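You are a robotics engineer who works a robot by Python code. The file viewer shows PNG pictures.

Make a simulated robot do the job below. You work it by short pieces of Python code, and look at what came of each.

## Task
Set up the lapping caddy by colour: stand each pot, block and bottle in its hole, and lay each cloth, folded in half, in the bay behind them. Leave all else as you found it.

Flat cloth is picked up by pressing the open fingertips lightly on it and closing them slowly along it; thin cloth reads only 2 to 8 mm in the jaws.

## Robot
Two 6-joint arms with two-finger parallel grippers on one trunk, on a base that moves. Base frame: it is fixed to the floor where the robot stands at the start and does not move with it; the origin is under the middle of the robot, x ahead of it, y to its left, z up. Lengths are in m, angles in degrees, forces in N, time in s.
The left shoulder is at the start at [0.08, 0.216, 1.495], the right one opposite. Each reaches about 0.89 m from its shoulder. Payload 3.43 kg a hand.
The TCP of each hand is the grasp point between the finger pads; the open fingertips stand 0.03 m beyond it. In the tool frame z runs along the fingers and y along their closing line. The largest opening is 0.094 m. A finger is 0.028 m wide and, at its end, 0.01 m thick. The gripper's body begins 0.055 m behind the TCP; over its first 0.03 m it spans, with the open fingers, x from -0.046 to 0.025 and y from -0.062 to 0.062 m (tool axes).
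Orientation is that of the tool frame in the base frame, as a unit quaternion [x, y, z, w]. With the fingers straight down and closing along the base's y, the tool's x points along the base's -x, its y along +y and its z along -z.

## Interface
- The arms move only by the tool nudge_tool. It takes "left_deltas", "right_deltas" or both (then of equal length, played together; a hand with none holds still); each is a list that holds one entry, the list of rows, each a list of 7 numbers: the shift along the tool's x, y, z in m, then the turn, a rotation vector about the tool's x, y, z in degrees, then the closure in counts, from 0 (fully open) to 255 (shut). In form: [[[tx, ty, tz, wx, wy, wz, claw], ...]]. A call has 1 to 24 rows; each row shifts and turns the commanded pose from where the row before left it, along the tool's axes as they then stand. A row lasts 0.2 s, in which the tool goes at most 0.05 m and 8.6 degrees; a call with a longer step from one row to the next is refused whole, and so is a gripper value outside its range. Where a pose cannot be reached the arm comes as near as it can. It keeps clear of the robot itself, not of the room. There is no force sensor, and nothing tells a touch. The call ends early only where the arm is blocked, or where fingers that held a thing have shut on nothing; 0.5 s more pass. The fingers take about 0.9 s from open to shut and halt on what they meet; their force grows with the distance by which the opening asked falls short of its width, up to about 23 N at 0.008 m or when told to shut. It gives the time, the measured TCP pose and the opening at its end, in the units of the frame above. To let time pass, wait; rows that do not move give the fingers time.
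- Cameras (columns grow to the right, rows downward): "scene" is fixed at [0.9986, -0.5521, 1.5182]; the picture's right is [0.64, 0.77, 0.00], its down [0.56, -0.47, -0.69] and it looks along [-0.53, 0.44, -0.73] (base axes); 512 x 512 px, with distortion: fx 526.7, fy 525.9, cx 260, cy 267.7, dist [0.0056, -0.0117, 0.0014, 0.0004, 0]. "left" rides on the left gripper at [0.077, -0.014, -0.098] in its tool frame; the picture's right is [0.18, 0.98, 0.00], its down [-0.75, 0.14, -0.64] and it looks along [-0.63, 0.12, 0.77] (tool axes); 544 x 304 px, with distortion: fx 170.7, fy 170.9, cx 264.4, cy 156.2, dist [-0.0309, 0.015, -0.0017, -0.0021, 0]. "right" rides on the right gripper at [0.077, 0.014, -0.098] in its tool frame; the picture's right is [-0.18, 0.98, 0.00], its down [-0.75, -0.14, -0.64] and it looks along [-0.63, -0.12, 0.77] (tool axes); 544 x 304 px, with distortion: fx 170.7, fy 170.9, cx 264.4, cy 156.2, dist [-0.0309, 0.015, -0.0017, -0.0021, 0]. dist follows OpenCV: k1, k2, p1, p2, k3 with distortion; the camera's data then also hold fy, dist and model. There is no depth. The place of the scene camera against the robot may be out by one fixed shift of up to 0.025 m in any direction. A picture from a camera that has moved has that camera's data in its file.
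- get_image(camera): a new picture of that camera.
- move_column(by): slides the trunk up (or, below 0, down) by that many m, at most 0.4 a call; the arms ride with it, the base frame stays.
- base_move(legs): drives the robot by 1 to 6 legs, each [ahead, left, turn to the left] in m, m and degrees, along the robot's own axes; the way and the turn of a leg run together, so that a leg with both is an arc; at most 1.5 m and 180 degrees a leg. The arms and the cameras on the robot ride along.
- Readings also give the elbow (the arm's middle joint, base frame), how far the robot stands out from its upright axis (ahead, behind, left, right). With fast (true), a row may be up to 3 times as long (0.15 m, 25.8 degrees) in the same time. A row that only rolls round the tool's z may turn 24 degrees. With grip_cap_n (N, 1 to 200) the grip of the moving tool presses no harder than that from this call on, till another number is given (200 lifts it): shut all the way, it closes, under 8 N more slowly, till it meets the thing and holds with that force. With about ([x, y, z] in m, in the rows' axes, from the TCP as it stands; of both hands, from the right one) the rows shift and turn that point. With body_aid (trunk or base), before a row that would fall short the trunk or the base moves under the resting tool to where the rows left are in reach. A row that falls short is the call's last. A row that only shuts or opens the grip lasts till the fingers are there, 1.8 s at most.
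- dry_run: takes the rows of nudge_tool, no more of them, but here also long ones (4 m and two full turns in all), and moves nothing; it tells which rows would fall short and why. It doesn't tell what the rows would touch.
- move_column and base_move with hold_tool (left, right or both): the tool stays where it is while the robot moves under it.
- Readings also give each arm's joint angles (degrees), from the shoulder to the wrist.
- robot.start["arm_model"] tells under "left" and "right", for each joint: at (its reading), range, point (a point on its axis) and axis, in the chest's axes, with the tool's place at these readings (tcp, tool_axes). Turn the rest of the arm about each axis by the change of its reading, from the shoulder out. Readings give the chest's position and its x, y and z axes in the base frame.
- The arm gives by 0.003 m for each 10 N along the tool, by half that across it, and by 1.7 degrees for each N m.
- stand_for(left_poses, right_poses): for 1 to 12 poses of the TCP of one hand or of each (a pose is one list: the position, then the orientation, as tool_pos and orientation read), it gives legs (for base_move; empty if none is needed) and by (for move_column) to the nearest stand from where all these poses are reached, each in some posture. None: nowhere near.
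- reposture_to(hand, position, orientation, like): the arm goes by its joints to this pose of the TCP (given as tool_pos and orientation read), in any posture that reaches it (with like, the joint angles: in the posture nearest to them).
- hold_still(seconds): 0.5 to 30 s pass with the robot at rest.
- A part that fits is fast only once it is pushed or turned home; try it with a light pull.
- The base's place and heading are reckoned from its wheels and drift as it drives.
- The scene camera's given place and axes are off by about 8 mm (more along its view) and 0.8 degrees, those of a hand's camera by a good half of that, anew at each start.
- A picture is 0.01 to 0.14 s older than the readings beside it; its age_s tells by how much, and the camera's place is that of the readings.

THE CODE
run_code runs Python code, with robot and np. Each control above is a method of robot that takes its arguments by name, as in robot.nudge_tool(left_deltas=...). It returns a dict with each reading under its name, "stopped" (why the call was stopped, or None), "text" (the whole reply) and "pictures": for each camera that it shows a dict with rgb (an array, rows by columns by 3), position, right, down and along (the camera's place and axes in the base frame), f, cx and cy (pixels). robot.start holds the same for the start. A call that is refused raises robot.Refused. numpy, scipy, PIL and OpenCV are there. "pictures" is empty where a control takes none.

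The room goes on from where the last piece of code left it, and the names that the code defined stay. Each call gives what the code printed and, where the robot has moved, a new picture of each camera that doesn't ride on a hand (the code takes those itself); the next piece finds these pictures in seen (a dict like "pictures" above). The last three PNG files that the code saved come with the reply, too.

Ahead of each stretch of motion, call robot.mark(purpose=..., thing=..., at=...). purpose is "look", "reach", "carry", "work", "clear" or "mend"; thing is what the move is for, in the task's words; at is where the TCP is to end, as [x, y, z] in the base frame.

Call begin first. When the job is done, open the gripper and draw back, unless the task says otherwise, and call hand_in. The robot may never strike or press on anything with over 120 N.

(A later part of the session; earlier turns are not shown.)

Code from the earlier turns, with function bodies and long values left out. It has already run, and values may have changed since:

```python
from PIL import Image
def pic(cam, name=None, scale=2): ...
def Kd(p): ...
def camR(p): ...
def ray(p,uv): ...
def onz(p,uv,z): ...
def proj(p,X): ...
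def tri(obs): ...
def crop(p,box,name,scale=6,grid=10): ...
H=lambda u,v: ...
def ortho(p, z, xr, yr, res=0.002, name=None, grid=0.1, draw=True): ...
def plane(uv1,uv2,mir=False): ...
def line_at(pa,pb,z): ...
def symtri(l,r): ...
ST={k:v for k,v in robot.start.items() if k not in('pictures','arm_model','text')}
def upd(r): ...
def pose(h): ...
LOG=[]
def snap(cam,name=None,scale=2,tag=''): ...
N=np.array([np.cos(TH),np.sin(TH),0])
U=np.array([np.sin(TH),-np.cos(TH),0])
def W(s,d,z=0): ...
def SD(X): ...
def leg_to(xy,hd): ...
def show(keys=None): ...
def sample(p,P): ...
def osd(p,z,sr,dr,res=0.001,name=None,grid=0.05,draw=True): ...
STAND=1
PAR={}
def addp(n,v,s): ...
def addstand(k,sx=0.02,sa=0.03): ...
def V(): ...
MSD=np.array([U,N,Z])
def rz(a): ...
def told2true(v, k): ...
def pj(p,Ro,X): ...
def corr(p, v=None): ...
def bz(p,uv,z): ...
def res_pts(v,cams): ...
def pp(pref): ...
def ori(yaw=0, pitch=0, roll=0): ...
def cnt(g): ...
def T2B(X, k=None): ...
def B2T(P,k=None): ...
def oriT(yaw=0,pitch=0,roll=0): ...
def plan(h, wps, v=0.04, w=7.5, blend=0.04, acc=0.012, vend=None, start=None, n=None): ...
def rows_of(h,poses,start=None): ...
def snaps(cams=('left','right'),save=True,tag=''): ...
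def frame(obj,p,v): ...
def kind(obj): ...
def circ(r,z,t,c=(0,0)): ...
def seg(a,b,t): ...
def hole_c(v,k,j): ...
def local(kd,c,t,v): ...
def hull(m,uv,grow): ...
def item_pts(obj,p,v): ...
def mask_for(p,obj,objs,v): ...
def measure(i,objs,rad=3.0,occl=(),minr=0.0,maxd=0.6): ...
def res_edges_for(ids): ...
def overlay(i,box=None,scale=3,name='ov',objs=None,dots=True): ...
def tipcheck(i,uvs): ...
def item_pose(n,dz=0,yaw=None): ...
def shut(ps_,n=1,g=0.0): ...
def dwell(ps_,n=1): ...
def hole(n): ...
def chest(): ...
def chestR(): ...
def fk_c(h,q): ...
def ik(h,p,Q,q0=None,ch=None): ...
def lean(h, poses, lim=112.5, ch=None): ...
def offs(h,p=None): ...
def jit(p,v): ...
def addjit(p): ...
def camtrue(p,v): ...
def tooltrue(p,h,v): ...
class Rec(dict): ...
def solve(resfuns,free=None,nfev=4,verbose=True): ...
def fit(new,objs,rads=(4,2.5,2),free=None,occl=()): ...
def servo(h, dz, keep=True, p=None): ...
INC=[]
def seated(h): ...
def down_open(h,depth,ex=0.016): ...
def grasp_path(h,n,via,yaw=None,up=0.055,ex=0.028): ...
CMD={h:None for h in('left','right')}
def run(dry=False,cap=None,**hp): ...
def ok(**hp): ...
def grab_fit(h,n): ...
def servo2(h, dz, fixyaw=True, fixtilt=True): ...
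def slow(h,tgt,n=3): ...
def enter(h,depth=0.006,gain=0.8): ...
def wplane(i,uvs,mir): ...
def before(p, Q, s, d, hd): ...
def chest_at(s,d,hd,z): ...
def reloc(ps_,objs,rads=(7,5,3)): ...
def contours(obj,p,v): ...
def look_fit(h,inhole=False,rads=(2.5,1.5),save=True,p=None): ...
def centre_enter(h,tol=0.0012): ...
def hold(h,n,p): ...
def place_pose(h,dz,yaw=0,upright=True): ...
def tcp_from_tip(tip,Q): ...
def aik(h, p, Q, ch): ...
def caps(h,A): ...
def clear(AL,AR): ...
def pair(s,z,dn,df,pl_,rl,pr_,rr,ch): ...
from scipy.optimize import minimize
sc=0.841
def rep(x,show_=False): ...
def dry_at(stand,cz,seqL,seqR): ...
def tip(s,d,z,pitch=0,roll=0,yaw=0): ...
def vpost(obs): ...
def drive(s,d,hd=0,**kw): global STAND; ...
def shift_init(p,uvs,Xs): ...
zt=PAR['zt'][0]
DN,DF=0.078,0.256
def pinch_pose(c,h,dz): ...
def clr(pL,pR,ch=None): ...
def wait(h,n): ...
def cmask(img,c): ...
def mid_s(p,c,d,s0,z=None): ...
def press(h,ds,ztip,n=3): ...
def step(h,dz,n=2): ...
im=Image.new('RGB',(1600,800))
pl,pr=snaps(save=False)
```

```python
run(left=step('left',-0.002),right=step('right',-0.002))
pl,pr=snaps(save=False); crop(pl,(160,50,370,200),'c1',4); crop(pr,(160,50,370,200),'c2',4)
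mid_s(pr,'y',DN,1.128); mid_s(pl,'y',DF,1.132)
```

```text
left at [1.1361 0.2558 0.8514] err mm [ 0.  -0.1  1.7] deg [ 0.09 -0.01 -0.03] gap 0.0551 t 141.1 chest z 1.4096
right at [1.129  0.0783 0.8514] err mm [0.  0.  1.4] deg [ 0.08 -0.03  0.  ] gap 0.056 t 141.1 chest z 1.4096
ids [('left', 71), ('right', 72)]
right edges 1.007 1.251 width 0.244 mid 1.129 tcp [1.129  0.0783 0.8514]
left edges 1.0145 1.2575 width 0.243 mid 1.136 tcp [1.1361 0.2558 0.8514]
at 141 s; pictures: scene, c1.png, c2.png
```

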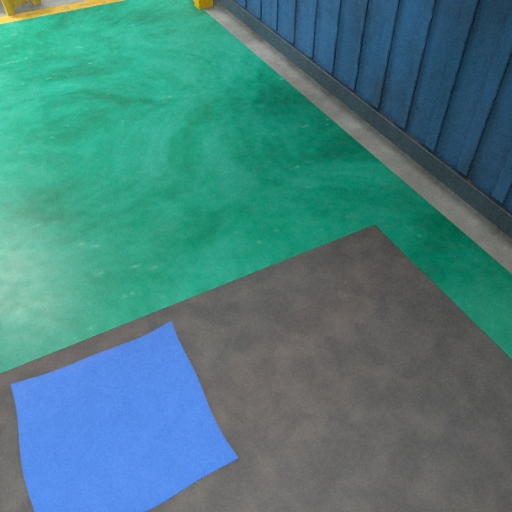

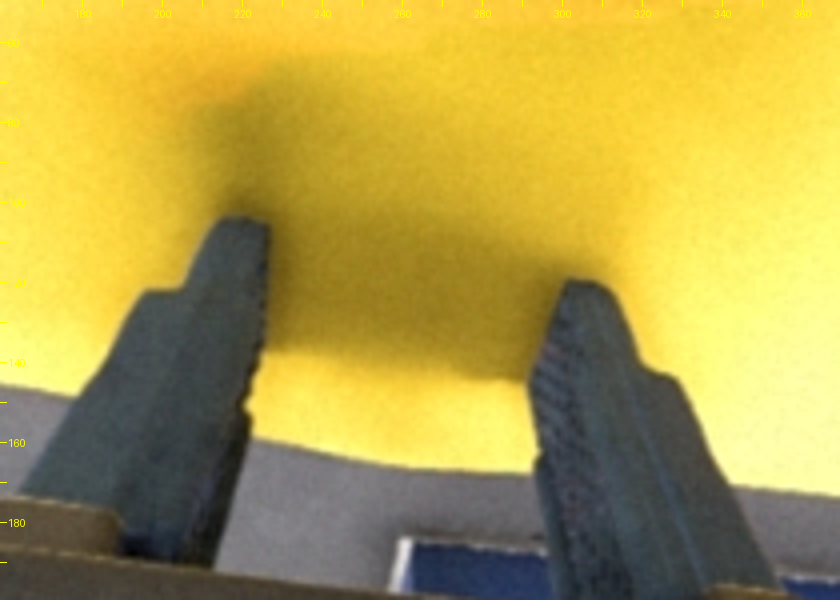

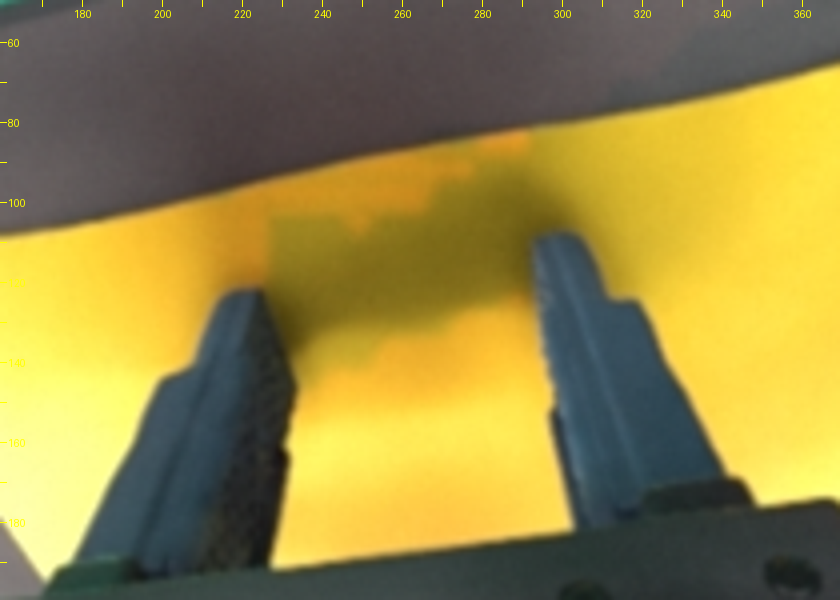

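```python
def closing(h,gaps):
    p,Q=pose(h); return [(p,Q,cnt(g)) for g in gaps]
gs=[0.049,0.042,0.035,0.028]
run(left=closing('left',gs),right=closing('right',gs))
pl,pr=snaps()
mid_s(pr,'y',DN,1.128); mid_s(pl,'y',DF,1.132)
```

```text
left at [1.1363 0.2556 0.8515] err mm [ 0.1 -0.2  0.1] deg [ 0.2  -0.12 -0.03] gap 0.0274 t 143.7 chest z 1.4094
right at [1.1283 0.0783 0.8515] err mm [-0.6 -0.   0.1] deg [0.05 0.09 0.  ] gap 0.0274 t 143.7 chest z 1.4094
ids [('left', 73), ('right', 74)]
right edges 1.019 1.244 width 0.225 mid 1.1315 tcp [1.1283 0.0783 0.8515]
left edges 1.028 1.248 width 0.22 mid 1.138 tcp [1.1363 0.2556 0.8515]
at 144 s; pictures: scene, left.png, right.png
```

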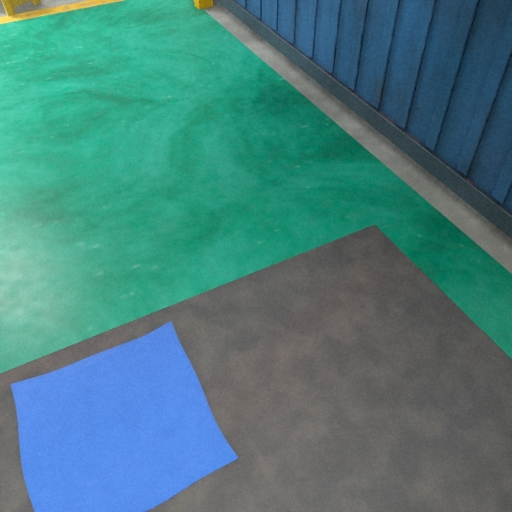

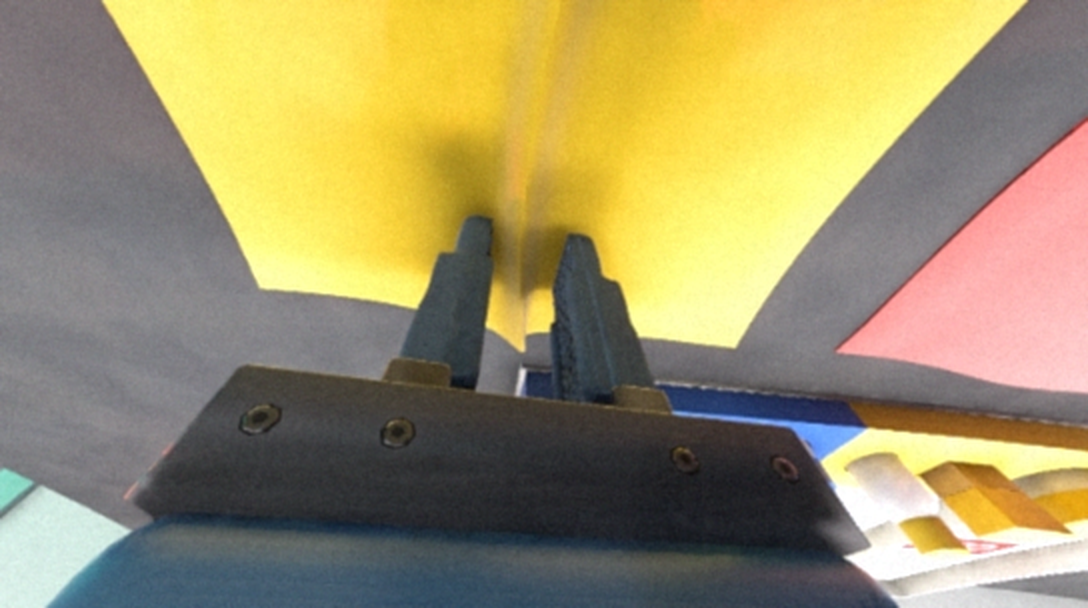

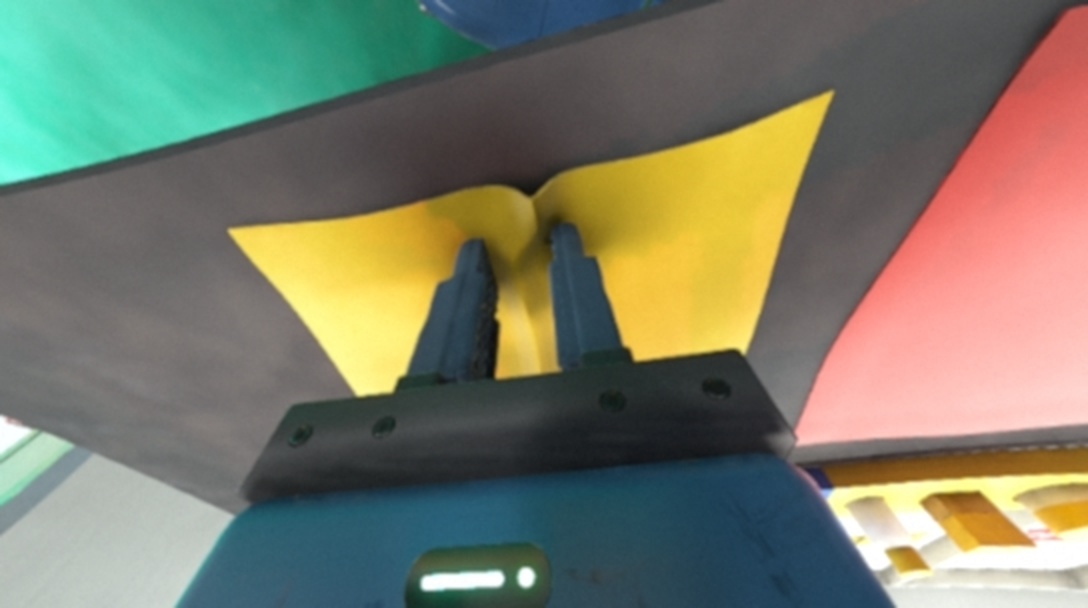

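```python
gs=[0.021,0.014,0.007,0.0]
run(left=closing('left',gs),right=closing('right',gs))
pl,pr=snaps()
mid_s(pr,'y',DN,1.128); mid_s(pl,'y',DF,1.132)
```

```text
left at [1.1368 0.2556 0.8515] err mm [ 0.5 -0.   0. ] deg [ 0.06 -0.33 -0.02] gap 0.0023 t 150.7 chest z 1.4094
right at [1.1282 0.0782 0.8515] err mm [-0.1 -0.   0. ] deg [ 0.03  0.3  -0.22] gap 0.0065 t 150.7 chest z 1.4094
ids [('left', 75), ('right', 76)]
right edges 1.018 1.2355 width 0.2175 mid 1.1267 tcp [1.1282 0.0782 0.8515]
left edges 1.0315 1.241 width 0.2095 mid 1.1362 tcp [1.1368 0.2556 0.8515]
at 151 s; pictures: scene, left.png, right.png
```

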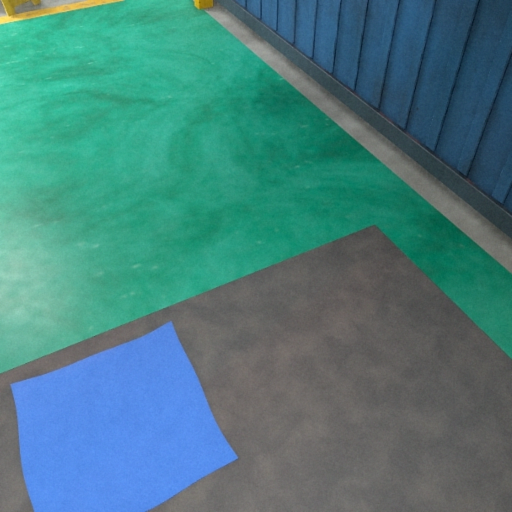

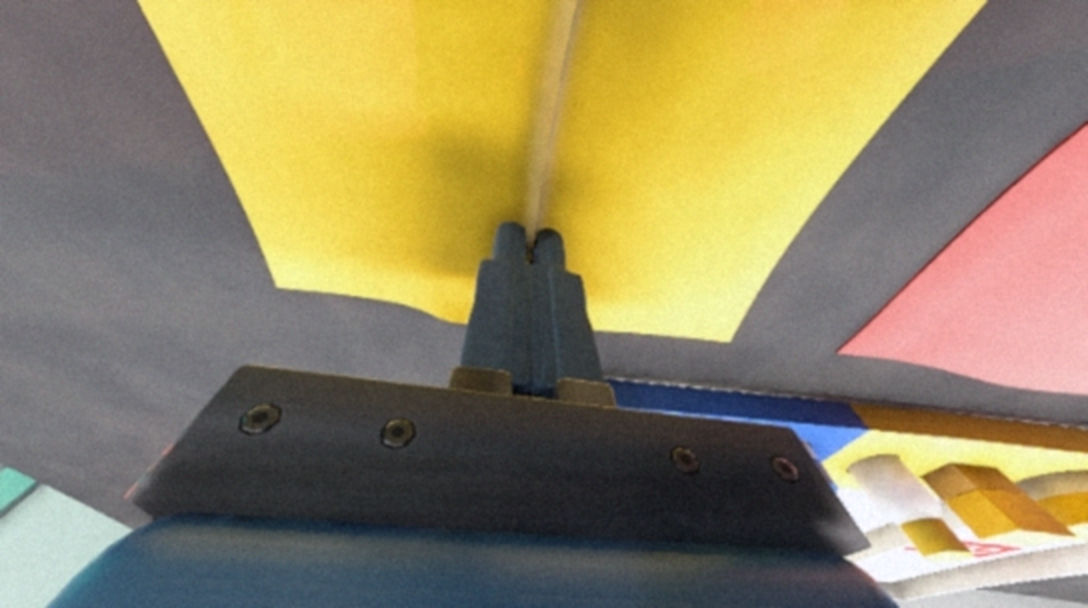

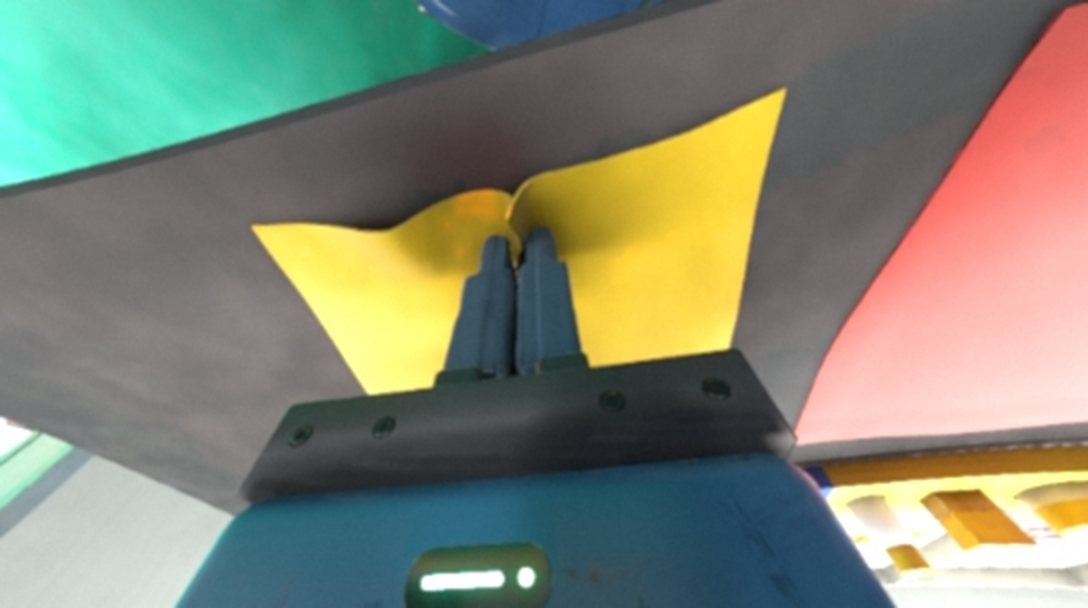

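```python
ZT=0.820
robot.mark(purpose='work',thing='yellow cloth',at=(pose('right')[0]+[0,0,0.2]).tolist())
def column(by,**kw):
    r=upd(robot.move_column(by=by,**kw)); show(); return r
def tips(h): p,Q=pose(h); return B2T(p+Q.apply([0,0,0.03]))
column(0.095); print(tips('left'),tips('right'))
pl,pr=snaps()
```

```text
left sdz [1.1404 0.2581 0.9439] gap 0.0023 q [-21.2, 4.3, 0.0, 93.0, -0.1, -97.1, 48.0] elb [0.8936 0.0544 1.146 ]
right sdz [1.1323 0.0802 0.9439] gap 0.0025 q [-46.7, -10.4, 0.0, 108.5, 0.1, -97.8, 19.5] elb [ 1.2281 -0.2259  1.141 ]
t 152.4 base [ 0.9918 -0.1601] -40.1 chest [0.2008, -0.8549, 1.504] out [0.49, 0.4, 0.37, 0.34] stopped None
[1.136  0.2562 0.9139] [1.129  0.0783 0.9139]
ids [('left', 77), ('right', 78)]
at 153 s; pictures: scene, left.png, right.png
```

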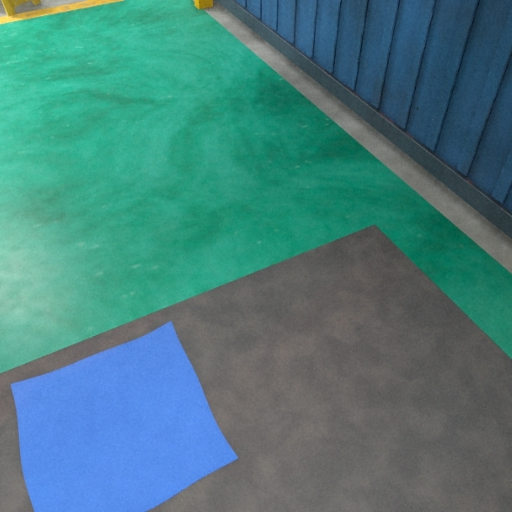

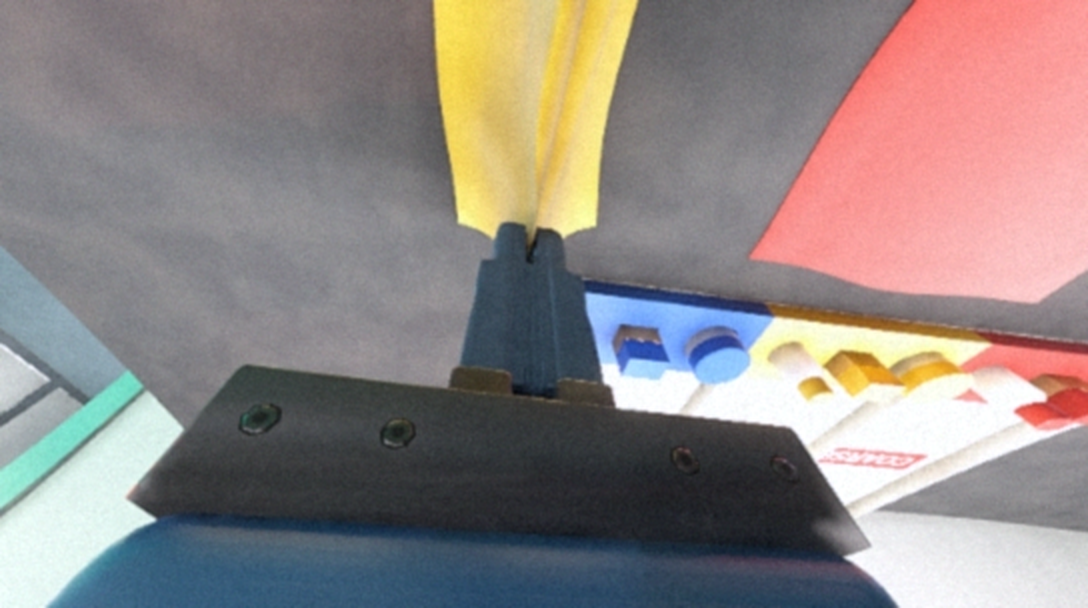

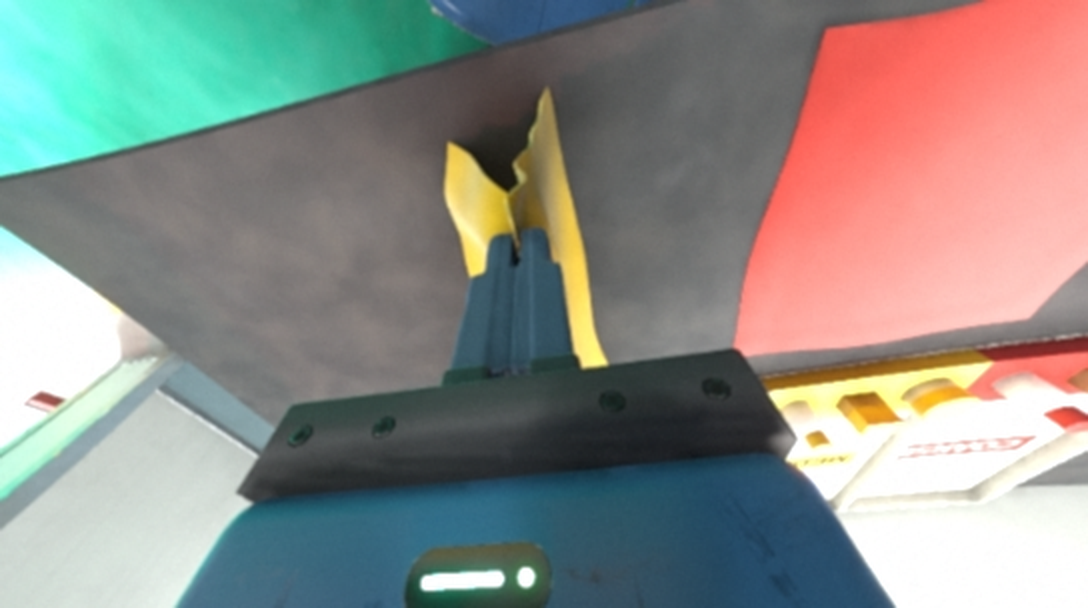

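```python
print('corners',bz(pl,[H(459,222),H(596,226)],zt+.002),bz(pr,[H(447,141),H(548,86)],zt+.002))
DB=-0.16; LN,LF=0.448,0.626
def rep(x,show_=False,hd=-29):
    sb,cz,pl_,rl,pr_,rr=x; ch=chest_at(sc+sb,DB,hd,cz); pen=0
    for s,z in((sc-0.085,0.94),(sc+0.05,0.832)):
        AL,AR,c=pair(s,z,LN,LF,pl_*100,rl*100,pr_*100,rr*100,ch)
        for A in(AL,AR): pen+=max(0,A['D']-0.665)**2*1e5+max(0,A['wb']-110)**2*0.1
        pen+=max(0,AR['j1']-48)**2*0.1+max(0,0.025-c)**2*1e5
        if show_: print('  ',[(round(float(A['D']),3),round(A['j1']),round(A['wb']),round(float(A['e'][2]),3)) for A in(AL,AR)],round(c,3))
    return pen+10*(pl_**2+(rl-0.15)**2+3*pr_**2+(rr-0.25)**2)+3*max(0,1.34-cz)
x0=np.array([-0.14,1.3,0.15,0.0,0.1,0.3])
best=minimize(rep,x0,method='Nelder-Mead',options=dict(maxfev=900,initial_simplex=x0+np.r_[np.zeros((1,6)),np.eye(6)*0.04])); print(best.x,best.fun); rep(best.x,True)
```

```text
corners [[1.176  0.2903 0.8306]
 [1.0865 0.2789 0.8306]] [[1.1677 0.0427 0.8306]
 [1.1041 0.0285 0.8306]]
[-0.0585  1.2931  0.073  -0.0849  0.0918  0.3134] 1.0395901922237927
   [(0.602, 20, 107, 1.068), (0.644, 41, 89, 1.098)] 0.025
   [(0.665, 8, 81, 1.095), (0.665, 29, 81, 1.08)] 0.05
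at 153 s; pictures: none, as the robot has not moved
```

```python
for sb in(-0.09,-0.125):
    x0=np.array([1.28,0.12,-0.1,0.1,0.33])
    b=minimize(lambda y:rep(np.r_[sb,y]),x0,method='Nelder-Mead',options=dict(maxfev=600,initial_simplex=x0+np.r_[np.zeros((1,5)),np.eye(5)*0.04])); print(sb,b.x,b.fun); rep(np.r_[sb,b.x],True)
for sb,cz,ang in((-0.06,1.29,(8,-8,9,31)),(-0.06,1.29,(8,0,9,31)),(-0.125,1.26,(8,-10,10,35))):
    L=lambda s,z,dn=0: tip(s,LF+dn,z,ang[0],ang[1]); R_=lambda s,z,dn=0: tip(s,LN+dn,z,ang[2],ang[3])
    dry_at((sc+sb,DB,-29),cz,[L(sc,0.83,-0.15),L(sc-0.085,0.94),L(sc-0.03,0.91),L(sc+0.05,0.832)],[R_(sc,0.83,-0.15),R_(sc-0.085,0.94),R_(sc-0.03,0.91),R_(sc+0.05,0.832)])
```

```text
-0.09 [ 1.2561  0.0775 -0.0702  0.0563  0.3293] 0.9557314260185782
   [(0.6, 17, 110, 1.048), (0.642, 38, 96, 1.076)] 0.025
   [(0.665, 5, 84, 1.077), (0.665, 25, 89, 1.06)] 0.044
-0.125 [ 1.2383  0.1248 -0.0371  0.06    0.3577] 1.0351331600954001
   [(0.592, 12, 109, 1.031), (0.634, 34, 100, 1.054)] 0.025
   [(0.665, 0, 83, 1.067), (0.665, 21, 93, 1.047)] 0.036
(0.7809999999999999, -0.16, -29) 1.29 every row is in reach
(0.7809999999999999, -0.16, -29) 1.29 every row is in reach
(0.716, -0.16, -29) 1.26 every row is in reach
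at 153 s; pictures: scene
```

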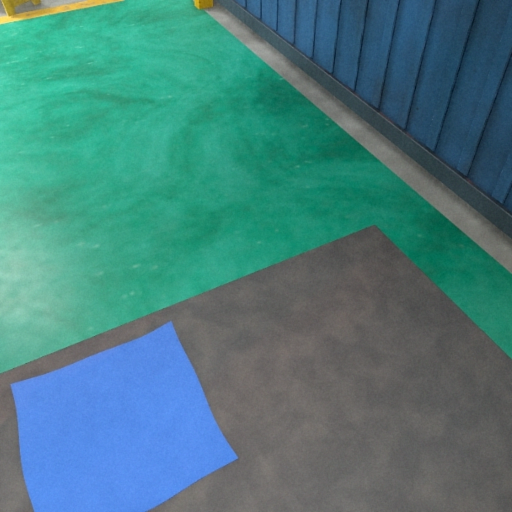

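```python
ANG={'left':(13,-3),'right':(8,35)}
def smooth_path(P,v=0.03,acc=0.008,blend=0.05,vend=None):
    # dense rounded polyline through points P (any dimension; the first three count for length)
    P=np.array(P,float); L=np.maximum(np.linalg.norm(np.diff(P[:,:3],axis=0),axis=1),1e-4); S=np.r_[0,np.cumsum(L)]
    def at(s):
        p=np.array([np.interp(s,S,P[:,k]) for k in range(P.shape[1])])
        for i in range(1,len(P)-1):
            b=min(blend,L[i-1]*0.5,L[i]*0.5)
            if abs(s-S[i])<b:
                u=(s-S[i]+b)/(2*b); A=P[i]+(P[i-1]-P[i])*b/L[i-1]; B=P[i]+(P[i+1]-P[i])*b/L[i]; p=(1-u)**2*A+2*u*(1-u)*P[i]+u*u*B
        return p
    m=1
    while True:
        k=np.arange(m); prof=np.minimum(np.minimum(acc*(k+1),(vend or acc)+acc*(m-1-k)),v)
        if prof.sum()>=S[-1]: break
        m+=1
    return [at(s) for s in np.cumsum(prof)/prof.sum()*S[-1]]
def carry_paths(s_end,z=1.04):
    tL,tR=tips('left'),tips('right'); sep=np.linalg.norm(tL-tR); mid=(tL+tR)/2; yaw0=-np.degrees(np.arctan2(tL[0]-tR[0],tL[1]-tR[1]))
    W_=smooth_path([[*mid,0],[mid[0],mid[1],z+0.005,0.55],[s_end,(LN+LF)/2,z,1]],v=0.036,acc=0.009,blend=0.06)
    out={'left':[],'right':[]}
    for s,d,zz,f in W_:
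        y=yaw0*(1-f)
        for h,sg in(('left',1),('right',-1)):
            out[h].append((*tip(s-sg*sep/2*np.sin(np.radians(y)),d+sg*sep/2*np.cos(np.radians(y)),zz,ANG[h][0]*f,ANG[h][1]*f,-2*(1-f)),255.))
    return out
def base_now():
    x,y,hd=ST['robot x, y, heading']; b=B2T([x,y,0]); return b[0],b[1],hd+10.8+np.degrees(PAR[f'st{STAND}.a'][0])
sc=0.841; SB=-0.125; b=base_now(); print(b)
P2=carry_paths(b[0]-SB-0.085)
print(clr(P2['left'],P2['right'])); print([np.round(aik(h,*P2[h][-1][:2],chestR())['D'],3) for h in P2])
print(ok(**P2))
```

```text
(np.float64(0.9903928711919175), np.float64(-0.16310404297864842), np.float64(-28.874936782332558))
[0.033, 0.031, 0.028, 0.026, 0.025, 0.026, 0.026, 0.027, 0.027, 0.028, 0.029, 0.03, 0.031, 0.032, 0.033, 0.033, 0.034, 0.034]
[np.float64(0.637), np.float64(0.68)]
18 rows: every row is in reach
True
at 153 s; pictures: scene
```

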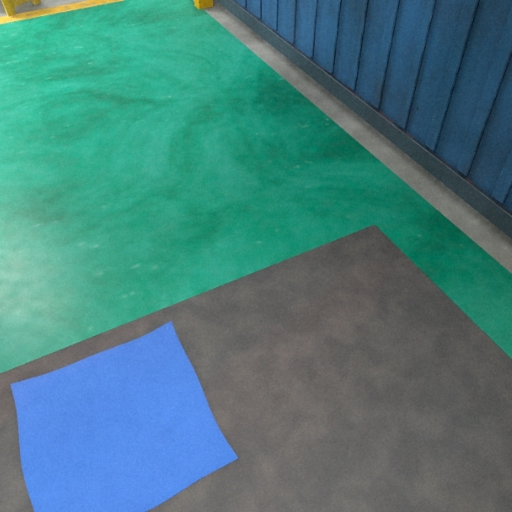

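```python
SEP=float(np.linalg.norm(tips('left')-tips('right'))); YAW0=-np.degrees(np.arctan2(*(tips('left')-tips('right'))[:2])); print(SEP,YAW0)
def both_paths(Wp,grip=255.):
    out={'left':[],'right':[]}
    for s,d,zz,f in Wp:
        y=YAW0*(1-f)
        for h,sg in(('left',1),('right',-1)):
            out[h].append((*tip(s-sg*SEP/2*np.sin(np.radians(y)),d+sg*SEP/2*np.cos(np.radians(y)),zz,ANG[h][0]*f,ANG[h][1]*f,-2*(1-f)),grip))
    return out
mid=(tips('left')+tips('right'))/2; s_end=b[0]-SB-0.075
P2=both_paths(smooth_path([[*mid,0],[mid[0],mid[1],1.045,0.6],[mid[0]*0.6+s_end*0.4,0.31,1.058,0.9]],v=0.034,acc=0.009,blend=0.06))
print(clr(P2['left'],P2['right']))
if ok(**P2):
    robot.mark(purpose='carry',thing='yellow cloth',at=T2B([sc+0.06,LN,0.865]).tolist())
    run(**P2); pl,pr=snaps()
```

```text
0.17801823399098984 -2.2467436956578735
[0.033, 0.031, 0.028, 0.026, 0.025, 0.026, 0.027, 0.028, 0.029, 0.03, 0.031, 0.032]
12 rows: every row is in reach
left at [1.0947 0.3929 1.0872] err mm [ 0.2  0.  -0.1] deg [-0.22 -0.07 -0.09] gap 0.0023 t 155.3 chest z 1.504
right at [1.1096 0.2187 1.0834] err mm [-1.3  1.   0. ] deg [-0.05  0.15  0.33] gap 0.0023 t 155.3 chest z 1.504
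ids [('left', 79), ('right', 80)]
at 156 s; pictures: scene, left.png, right.png
```

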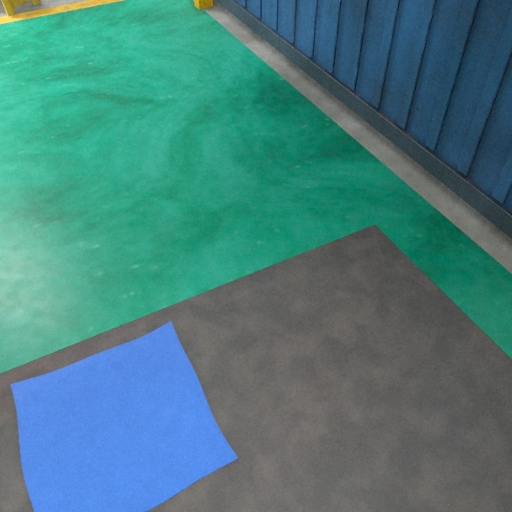

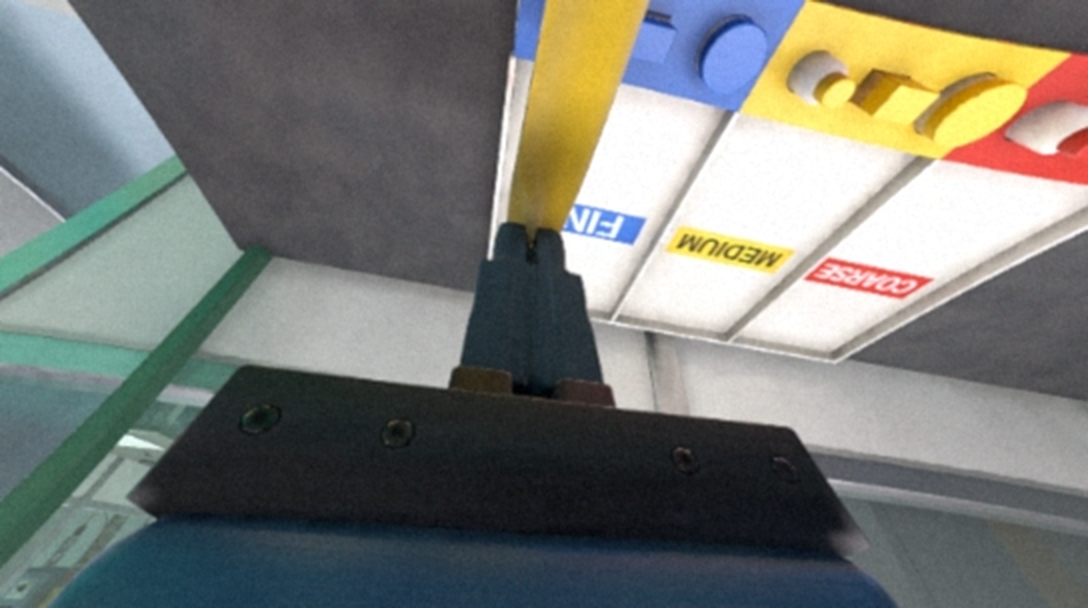

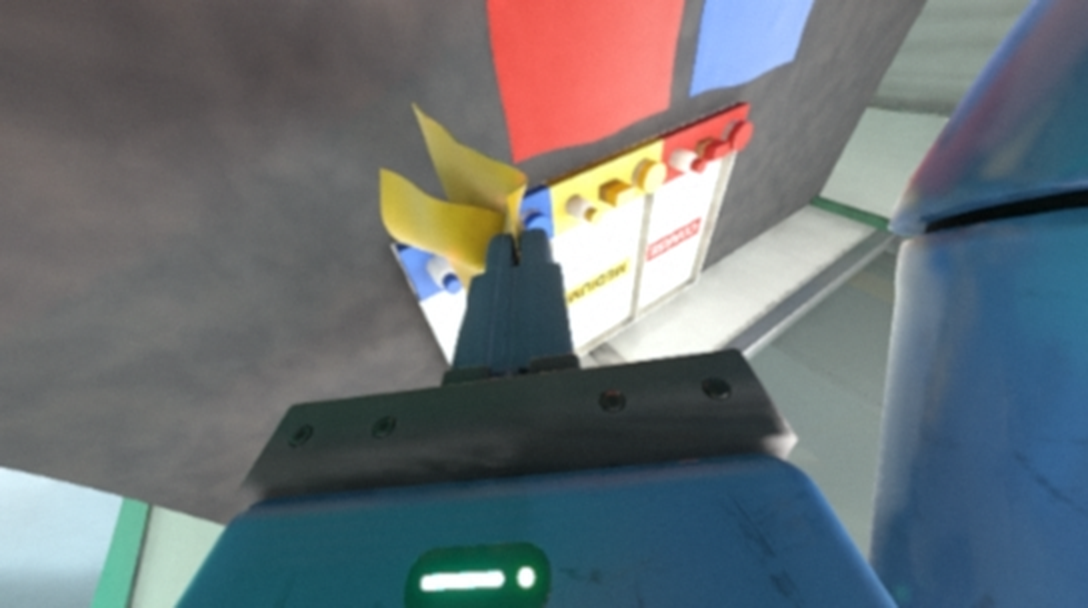

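```python
for p,uvs in((pl,[H(1080,604),H(900,604)]),(pr,[H(865,595),H(875,450)])):
    q=corr(p); o=SD(q['position']); v=ray(q,uvs)@MSD.T; print(o,[o+x*(0.6-o[1])/x[1] for x in v])
for z in(0.945,0.955,0.965): print(z,bz(pr,[H(414,104),H(380,168)],z+0.008))
print(tips('right'))
crop(pr,(170,30,310,160),'c1',7)
```

```text
[1.1021 0.3046 1.1674] [array([0.5853, 0.6   , 1.132 ]), array([0.7513, 0.6   , 1.1537])]
[1.1518 0.1299 1.1725] [array([0.9015, 0.6   , 1.2994]), array([0.7418, 0.6   , 1.239 ])]
0.945 [[1.0945 0.1777 0.953 ]
 [1.1256 0.2035 0.953 ]]
0.955 [[1.0971 0.1755 0.963 ]
 [1.1268 0.2001 0.963 ]]
0.965 [[1.0997 0.1733 0.973 ]
 [1.128  0.1968 0.973 ]]
[1.0939 0.2219 1.0581]
at 156 s; pictures: c1.png
```

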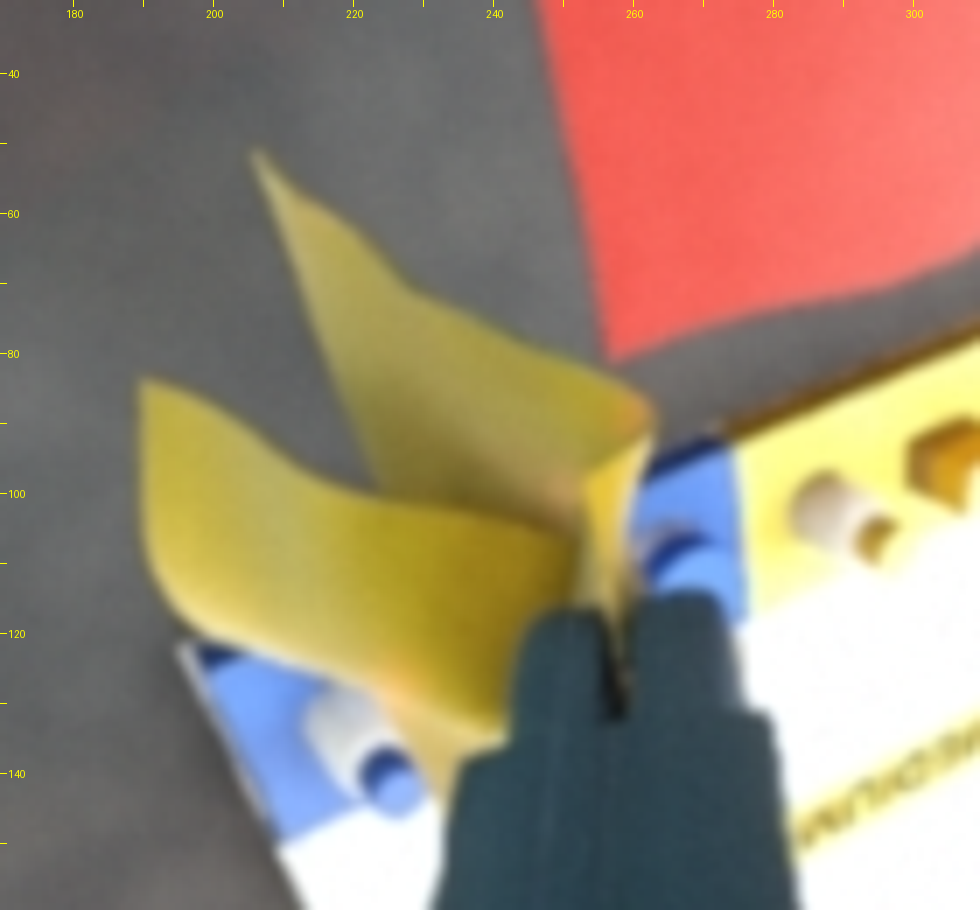

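```python
LN,LF=0.456,0.634; DM=(LN+LF)/2
mid=(tips('left')+tips('right'))/2
X0=-0.05; s_end=b[0]-SB+X0
P2=both_paths(smooth_path([[*mid,0.9],[s_end,DM,1.04,1.0]],v=0.032,acc=0.008))
print(clr(P2['left'],P2['right']),[np.round(aik(h,*P2[h][-1][:2],chestR())['D'],3) for h in P2])
if ok(**P2):
    run(**P2); drive(sc+SB,b[1],b[2]); pl,pr=snaps(save=False)
    overlay(pl['id'],name='left',scale=2,objs=INC+['cad']);overlay(pr['id'],name='right',scale=2,objs=INC+['cad'])
```

```text
[0.032, 0.032, 0.032, 0.032, 0.033, 0.033, 0.033, 0.034, 0.034, 0.034, 0.034] [np.float64(0.654), np.float64(0.685)]
11 rows: every row is in reach
left at [1.0639 0.6269 1.0684] err mm [ 0.1 -0.4 -0.8] deg [-0.26  0.06  0.25] gap 0.0023 t 159.1 chest z 1.5032
right at [1.0829 0.4511 1.064 ] err mm [ 0.3 -1.5 -0.3] deg [-0.2  -0.02 -0.04] gap 0.0023 t 159.1 chest z 1.5032
legs [[-0.133, 0.24, 0.0]]
left sdz [0.7877 0.6295 1.069 ] gap 0.0023 q [8.5, 47.1, 0.0, 46.9, -1.7, -81.0, 20.3] elb [0.6688 0.2833 1.284 ]
right sdz [0.8072 0.4535 1.0643] gap 0.0023 q [-30.6, 62.3, 0.0, 8.9, 38.1, -67.5, -14.6] elb [0.936  0.1419 1.368 ]
t 162.2 base [ 0.7163 -0.1631] -39.3 chest [0.252, -0.585, 1.5033] out [0.76, 0.35, 0.37, 0.37] stopped None
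ids [('left', 81), ('right', 82)]
at 163 s; pictures: scene, left.png, right.png
```

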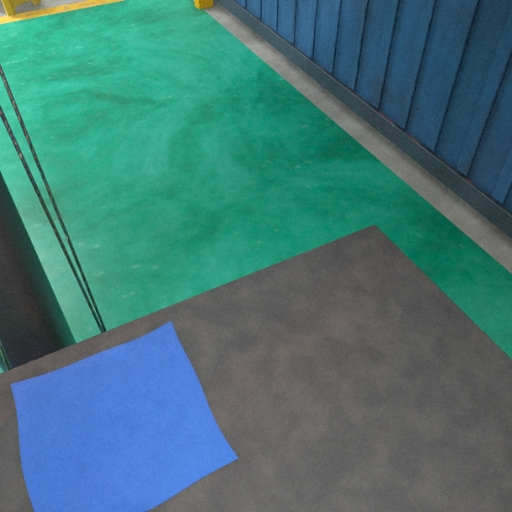

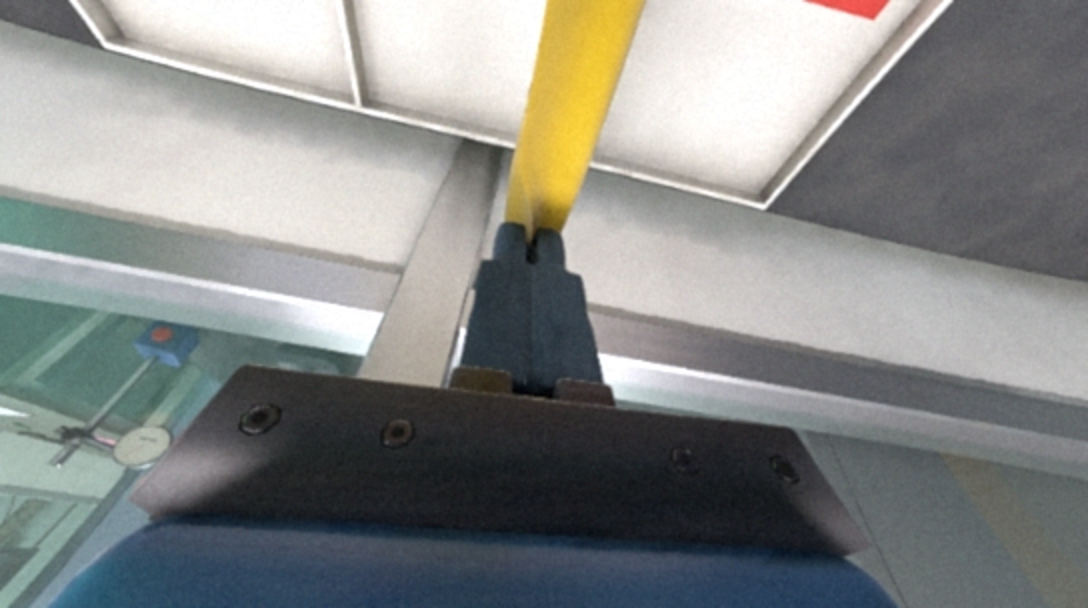

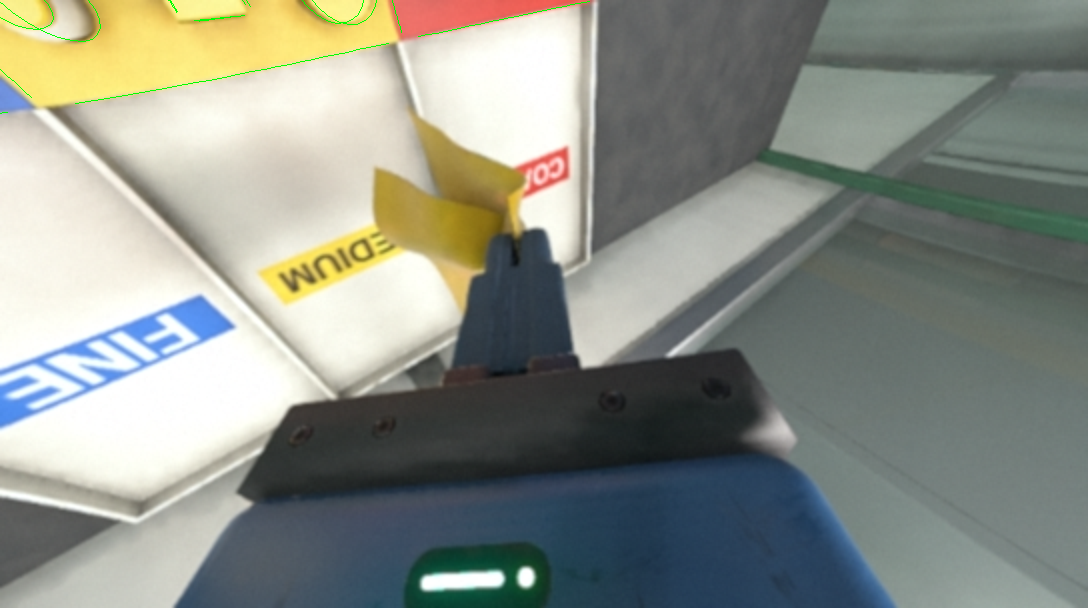

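```python
reloc([pr],INC+['cad'],rads=(4,3,2))
print(tips('left'),tips('right'))
print('bay far corners',bz(pl,[H(766,204),H(358,103),H(108,44)],zt+0.02),bz(pr,[H(590,260),H(338,397),H(137,518)],zt+0.02))
column(-0.162,hold_tool='both'); print(tips('left'),tips('right'))
column(-0.09); print(tips('left'),tips('right'))
for h in CMD: CMD[h]=None
pl,pr=snaps()
```

```text
rms 0.722 params 3
rms 0.469 params 501
st5.s=-0.0064(0.7)  st5.d=-0.0063(0.8)  st5.a=0.0096(2.0)
[0.7796 0.6316 1.0398] [0.7821 0.4523 1.04  ]
bay far corners [[0.5546 0.683  0.8486]
 [0.9335 0.6823 0.8486]
 [1.1208 0.6864 0.8486]] [[0.554  0.6853 0.8486]
 [0.9327 0.6742 0.8486]
 [1.1234 0.684  0.8486]]
left sdz [0.7892 0.6295 1.0692] gap 0.0023 q [8.5, 47.0, 0.0, 48.8, -1.8, -82.7, 20.3] elb [0.6688 0.2833 1.274 ]
right sdz [0.8085 0.4547 1.0639] gap 0.0023 q [-30.6, 66.2, 0.0, 2.3, 38.9, -65.4, -16.5] elb [0.9355 0.1499 1.382 ]
t 164.4 base [ 0.7164 -0.163 ] -39.4 chest [0.2518, -0.5866, 1.4939] out [0.76, 0.35, 0.37, 0.37] stopped None
[0.7811 0.6317 1.04  ] [0.7834 0.4534 1.0396]
left sdz [0.7889 0.6287 0.9794] gap 0.0023 q [8.5, 46.8, 0.0, 49.2, -1.8, -83.0, 20.3] elb [0.6689 0.2823 1.183 ]
right sdz [0.8083 0.4546 0.9745] gap 0.0023 q [-30.6, 66.4, 0.0, 2.1, 38.9, -65.4, -16.5] elb [0.9355 0.15   1.292 ]
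t 166.2 base [ 0.7165 -0.163 ] -39.4 chest [0.2514, -0.5864, 1.4033] out [0.76, 0.35, 0.37, 0.37] stopped None
[0.7807 0.6309 0.9502] [0.7831 0.4534 0.9502]
ids [('left', 83), ('right', 84)]
at 167 s; pictures: scene, left.png, right.png
```

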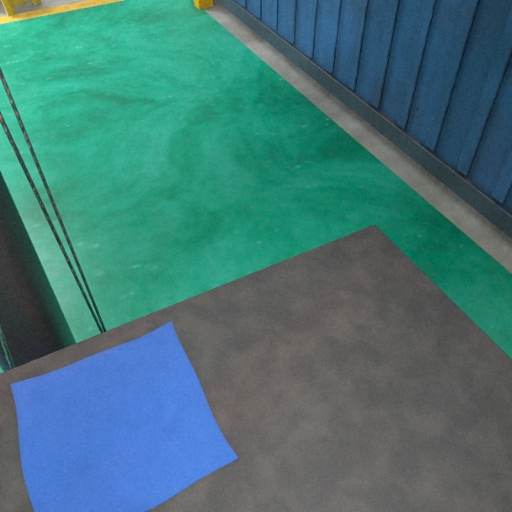

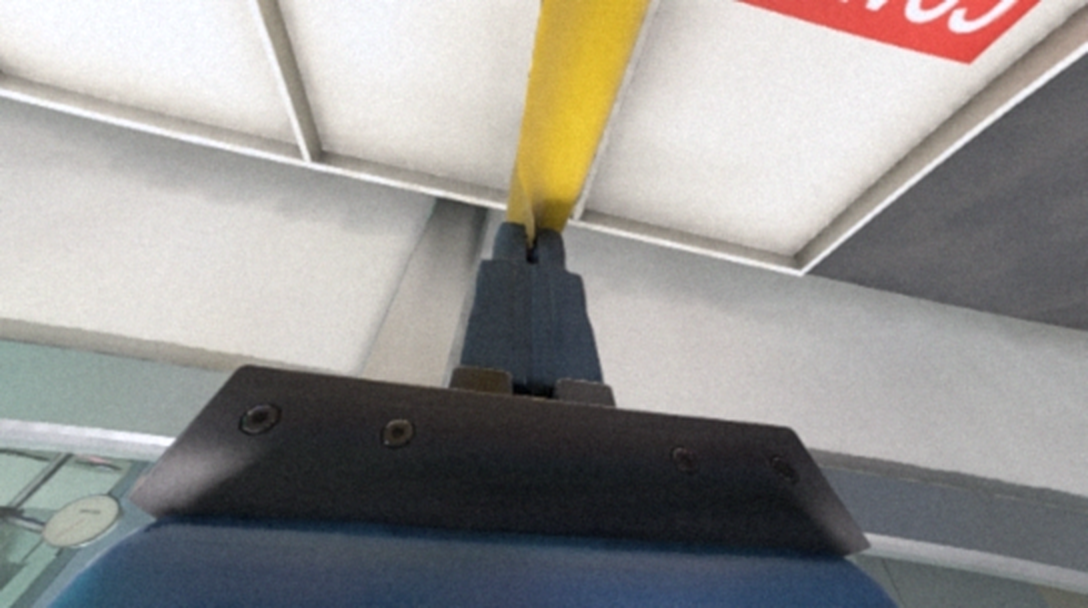

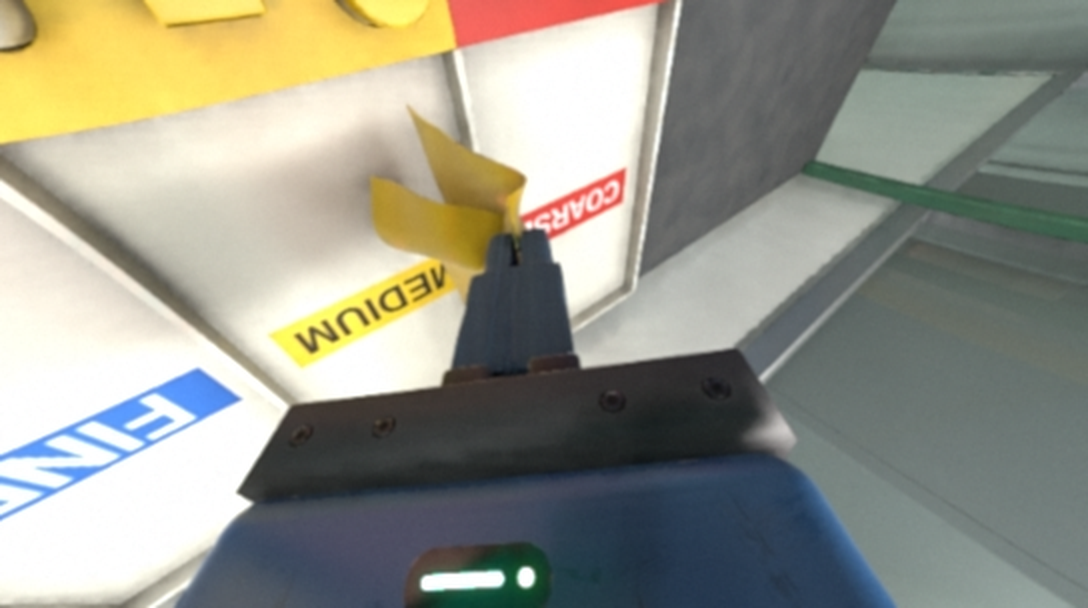

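```python
p,Q=pose('right'); print(ST['right_joint angles'])
for d in([0,0,0.02],[0,0,0.06],-0.03*N,-0.03*N+0.03*U):
    print(d); run(dry=True,right=[(p+np.array(d)*k/3,Q,255.) for k in(1,2,3)])
q,e=ik('right',p,Q,[-30.6,52,0,30,35,-78,-8]); print(q,e)
q2,e=ik('right',p+[0,0,0.01],Q,[-30.6,52,0,30,35,-78,-8]); print(q2,e)
q0=np.array(ST['right_joint angles']); Rc,c=chestR()
for t in np.linspace(0,1,6): print(t,(MSD@(Rc@(fk_c('right',q0+(q2-q0)*t)[0]-fk_c('right',q0)[0]))*1000).round(1))
```

```text
[-30.6, 66.4, 0.0, 2.1, 38.9, -65.4, -16.5]
[0, 0, 0.02]
3 rows: right hand would fall short: row 2 (row 2: joint 3 at its end (1 is at the shoulder); short by 0.008 m and 0.0 degrees; another posture of the arm reaches the last pose; with body_aid the robot looks for a place from which the rows are in reach)
[0, 0, 0.06]
3 rows: right hand would fall short: row 1, 2, 3 (row 1: joint 3 at its end (1 is at the shoulder); short by 0.016 m and 0.0 degrees; another posture of the arm reaches the last pose; with body_aid the robot looks for a place from which the rows are in reach)
[-0.0295  0.0056 -0.    ]
3 rows: right hand would fall short: row 1, 2, 3 (row 1: joint 3 at its end (1 is at the shoulder); short by 0.01 m and 0.0 degrees; another posture of the arm reaches the last pose; with body_aid the robot looks for a place from which the rows are in reach)
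[-0.0351 -0.0238  0.    ]
3 rows: right hand would fall short: row 1, 2, 3 (row 1: joint 3 at its end (1 is at the shoulder); short by 0.012 m and 0.0 degrees; another posture of the arm reaches the last pose; with body_aid the robot looks for a place from which the rows are in reach)
[-30.4887  56.8448   0.      22.361   36.557  -73.9649  -9.5995] 1.0476638091017823e-12
[-30.4887  54.9414   0.      28.1073  35.9696 -77.0642  -7.2525] 7.313505777679047e-13
0.0 [0. 0. 0.]
0.2 [-0.4  2.5  1.1]
0.4 [-0.5  3.8  2.6]
0.6000000000000001 [-0.3  3.7  4.4]
0.8 [0.2 2.4 6.6]
1.0 [ 1.  -0.2  9.1]
at 167 s; pictures: scene
```

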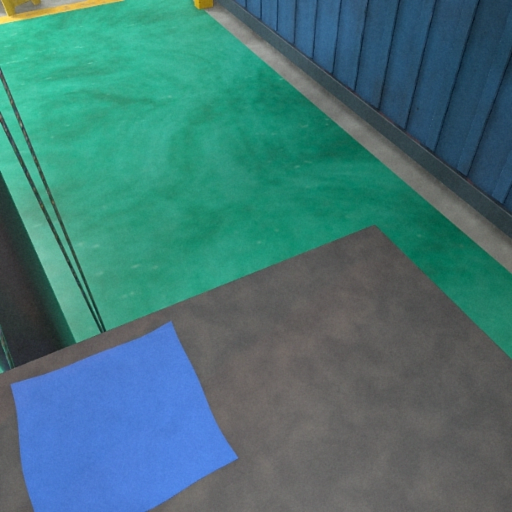

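```python
robot.mark(purpose='mend',thing='yellow cloth',at=(p+[0,0,0.01]).tolist())
try:
    r=upd(robot.reposture_to(hand='right',position=(p+[0,0,0.01]).tolist(),orientation=Q.as_quat().tolist(),like=[float(x) for x in q2])); show()
except robot.Refused as e: print('refused',e)
print(tips('left'),tips('right')); pl,pr=snaps()
```

```text
left sdz [0.789  0.6285 0.979 ] gap 0.0023 q [8.5, 46.9, 0.0, 49.1, -1.8, -83.0, 20.3] elb [0.6689 0.2823 1.183 ]
right sdz [0.8083 0.4542 0.9844] gap 0.0023 q [-30.5, 54.6, 0.0, 28.9, 36.1, -77.3, -7.1] elb [0.937  0.1207 1.224 ]
t 169.3 base [ 0.7164 -0.163 ] -39.4 chest [0.2515, -0.5865, 1.4035] out [0.76, 0.35, 0.37, 0.37] stopped None
[0.7809 0.6307 0.9498] [0.7831 0.453  0.9601]
ids [('left', 85), ('right', 86)]
at 170 s; pictures: scene, left.png, right.png
```

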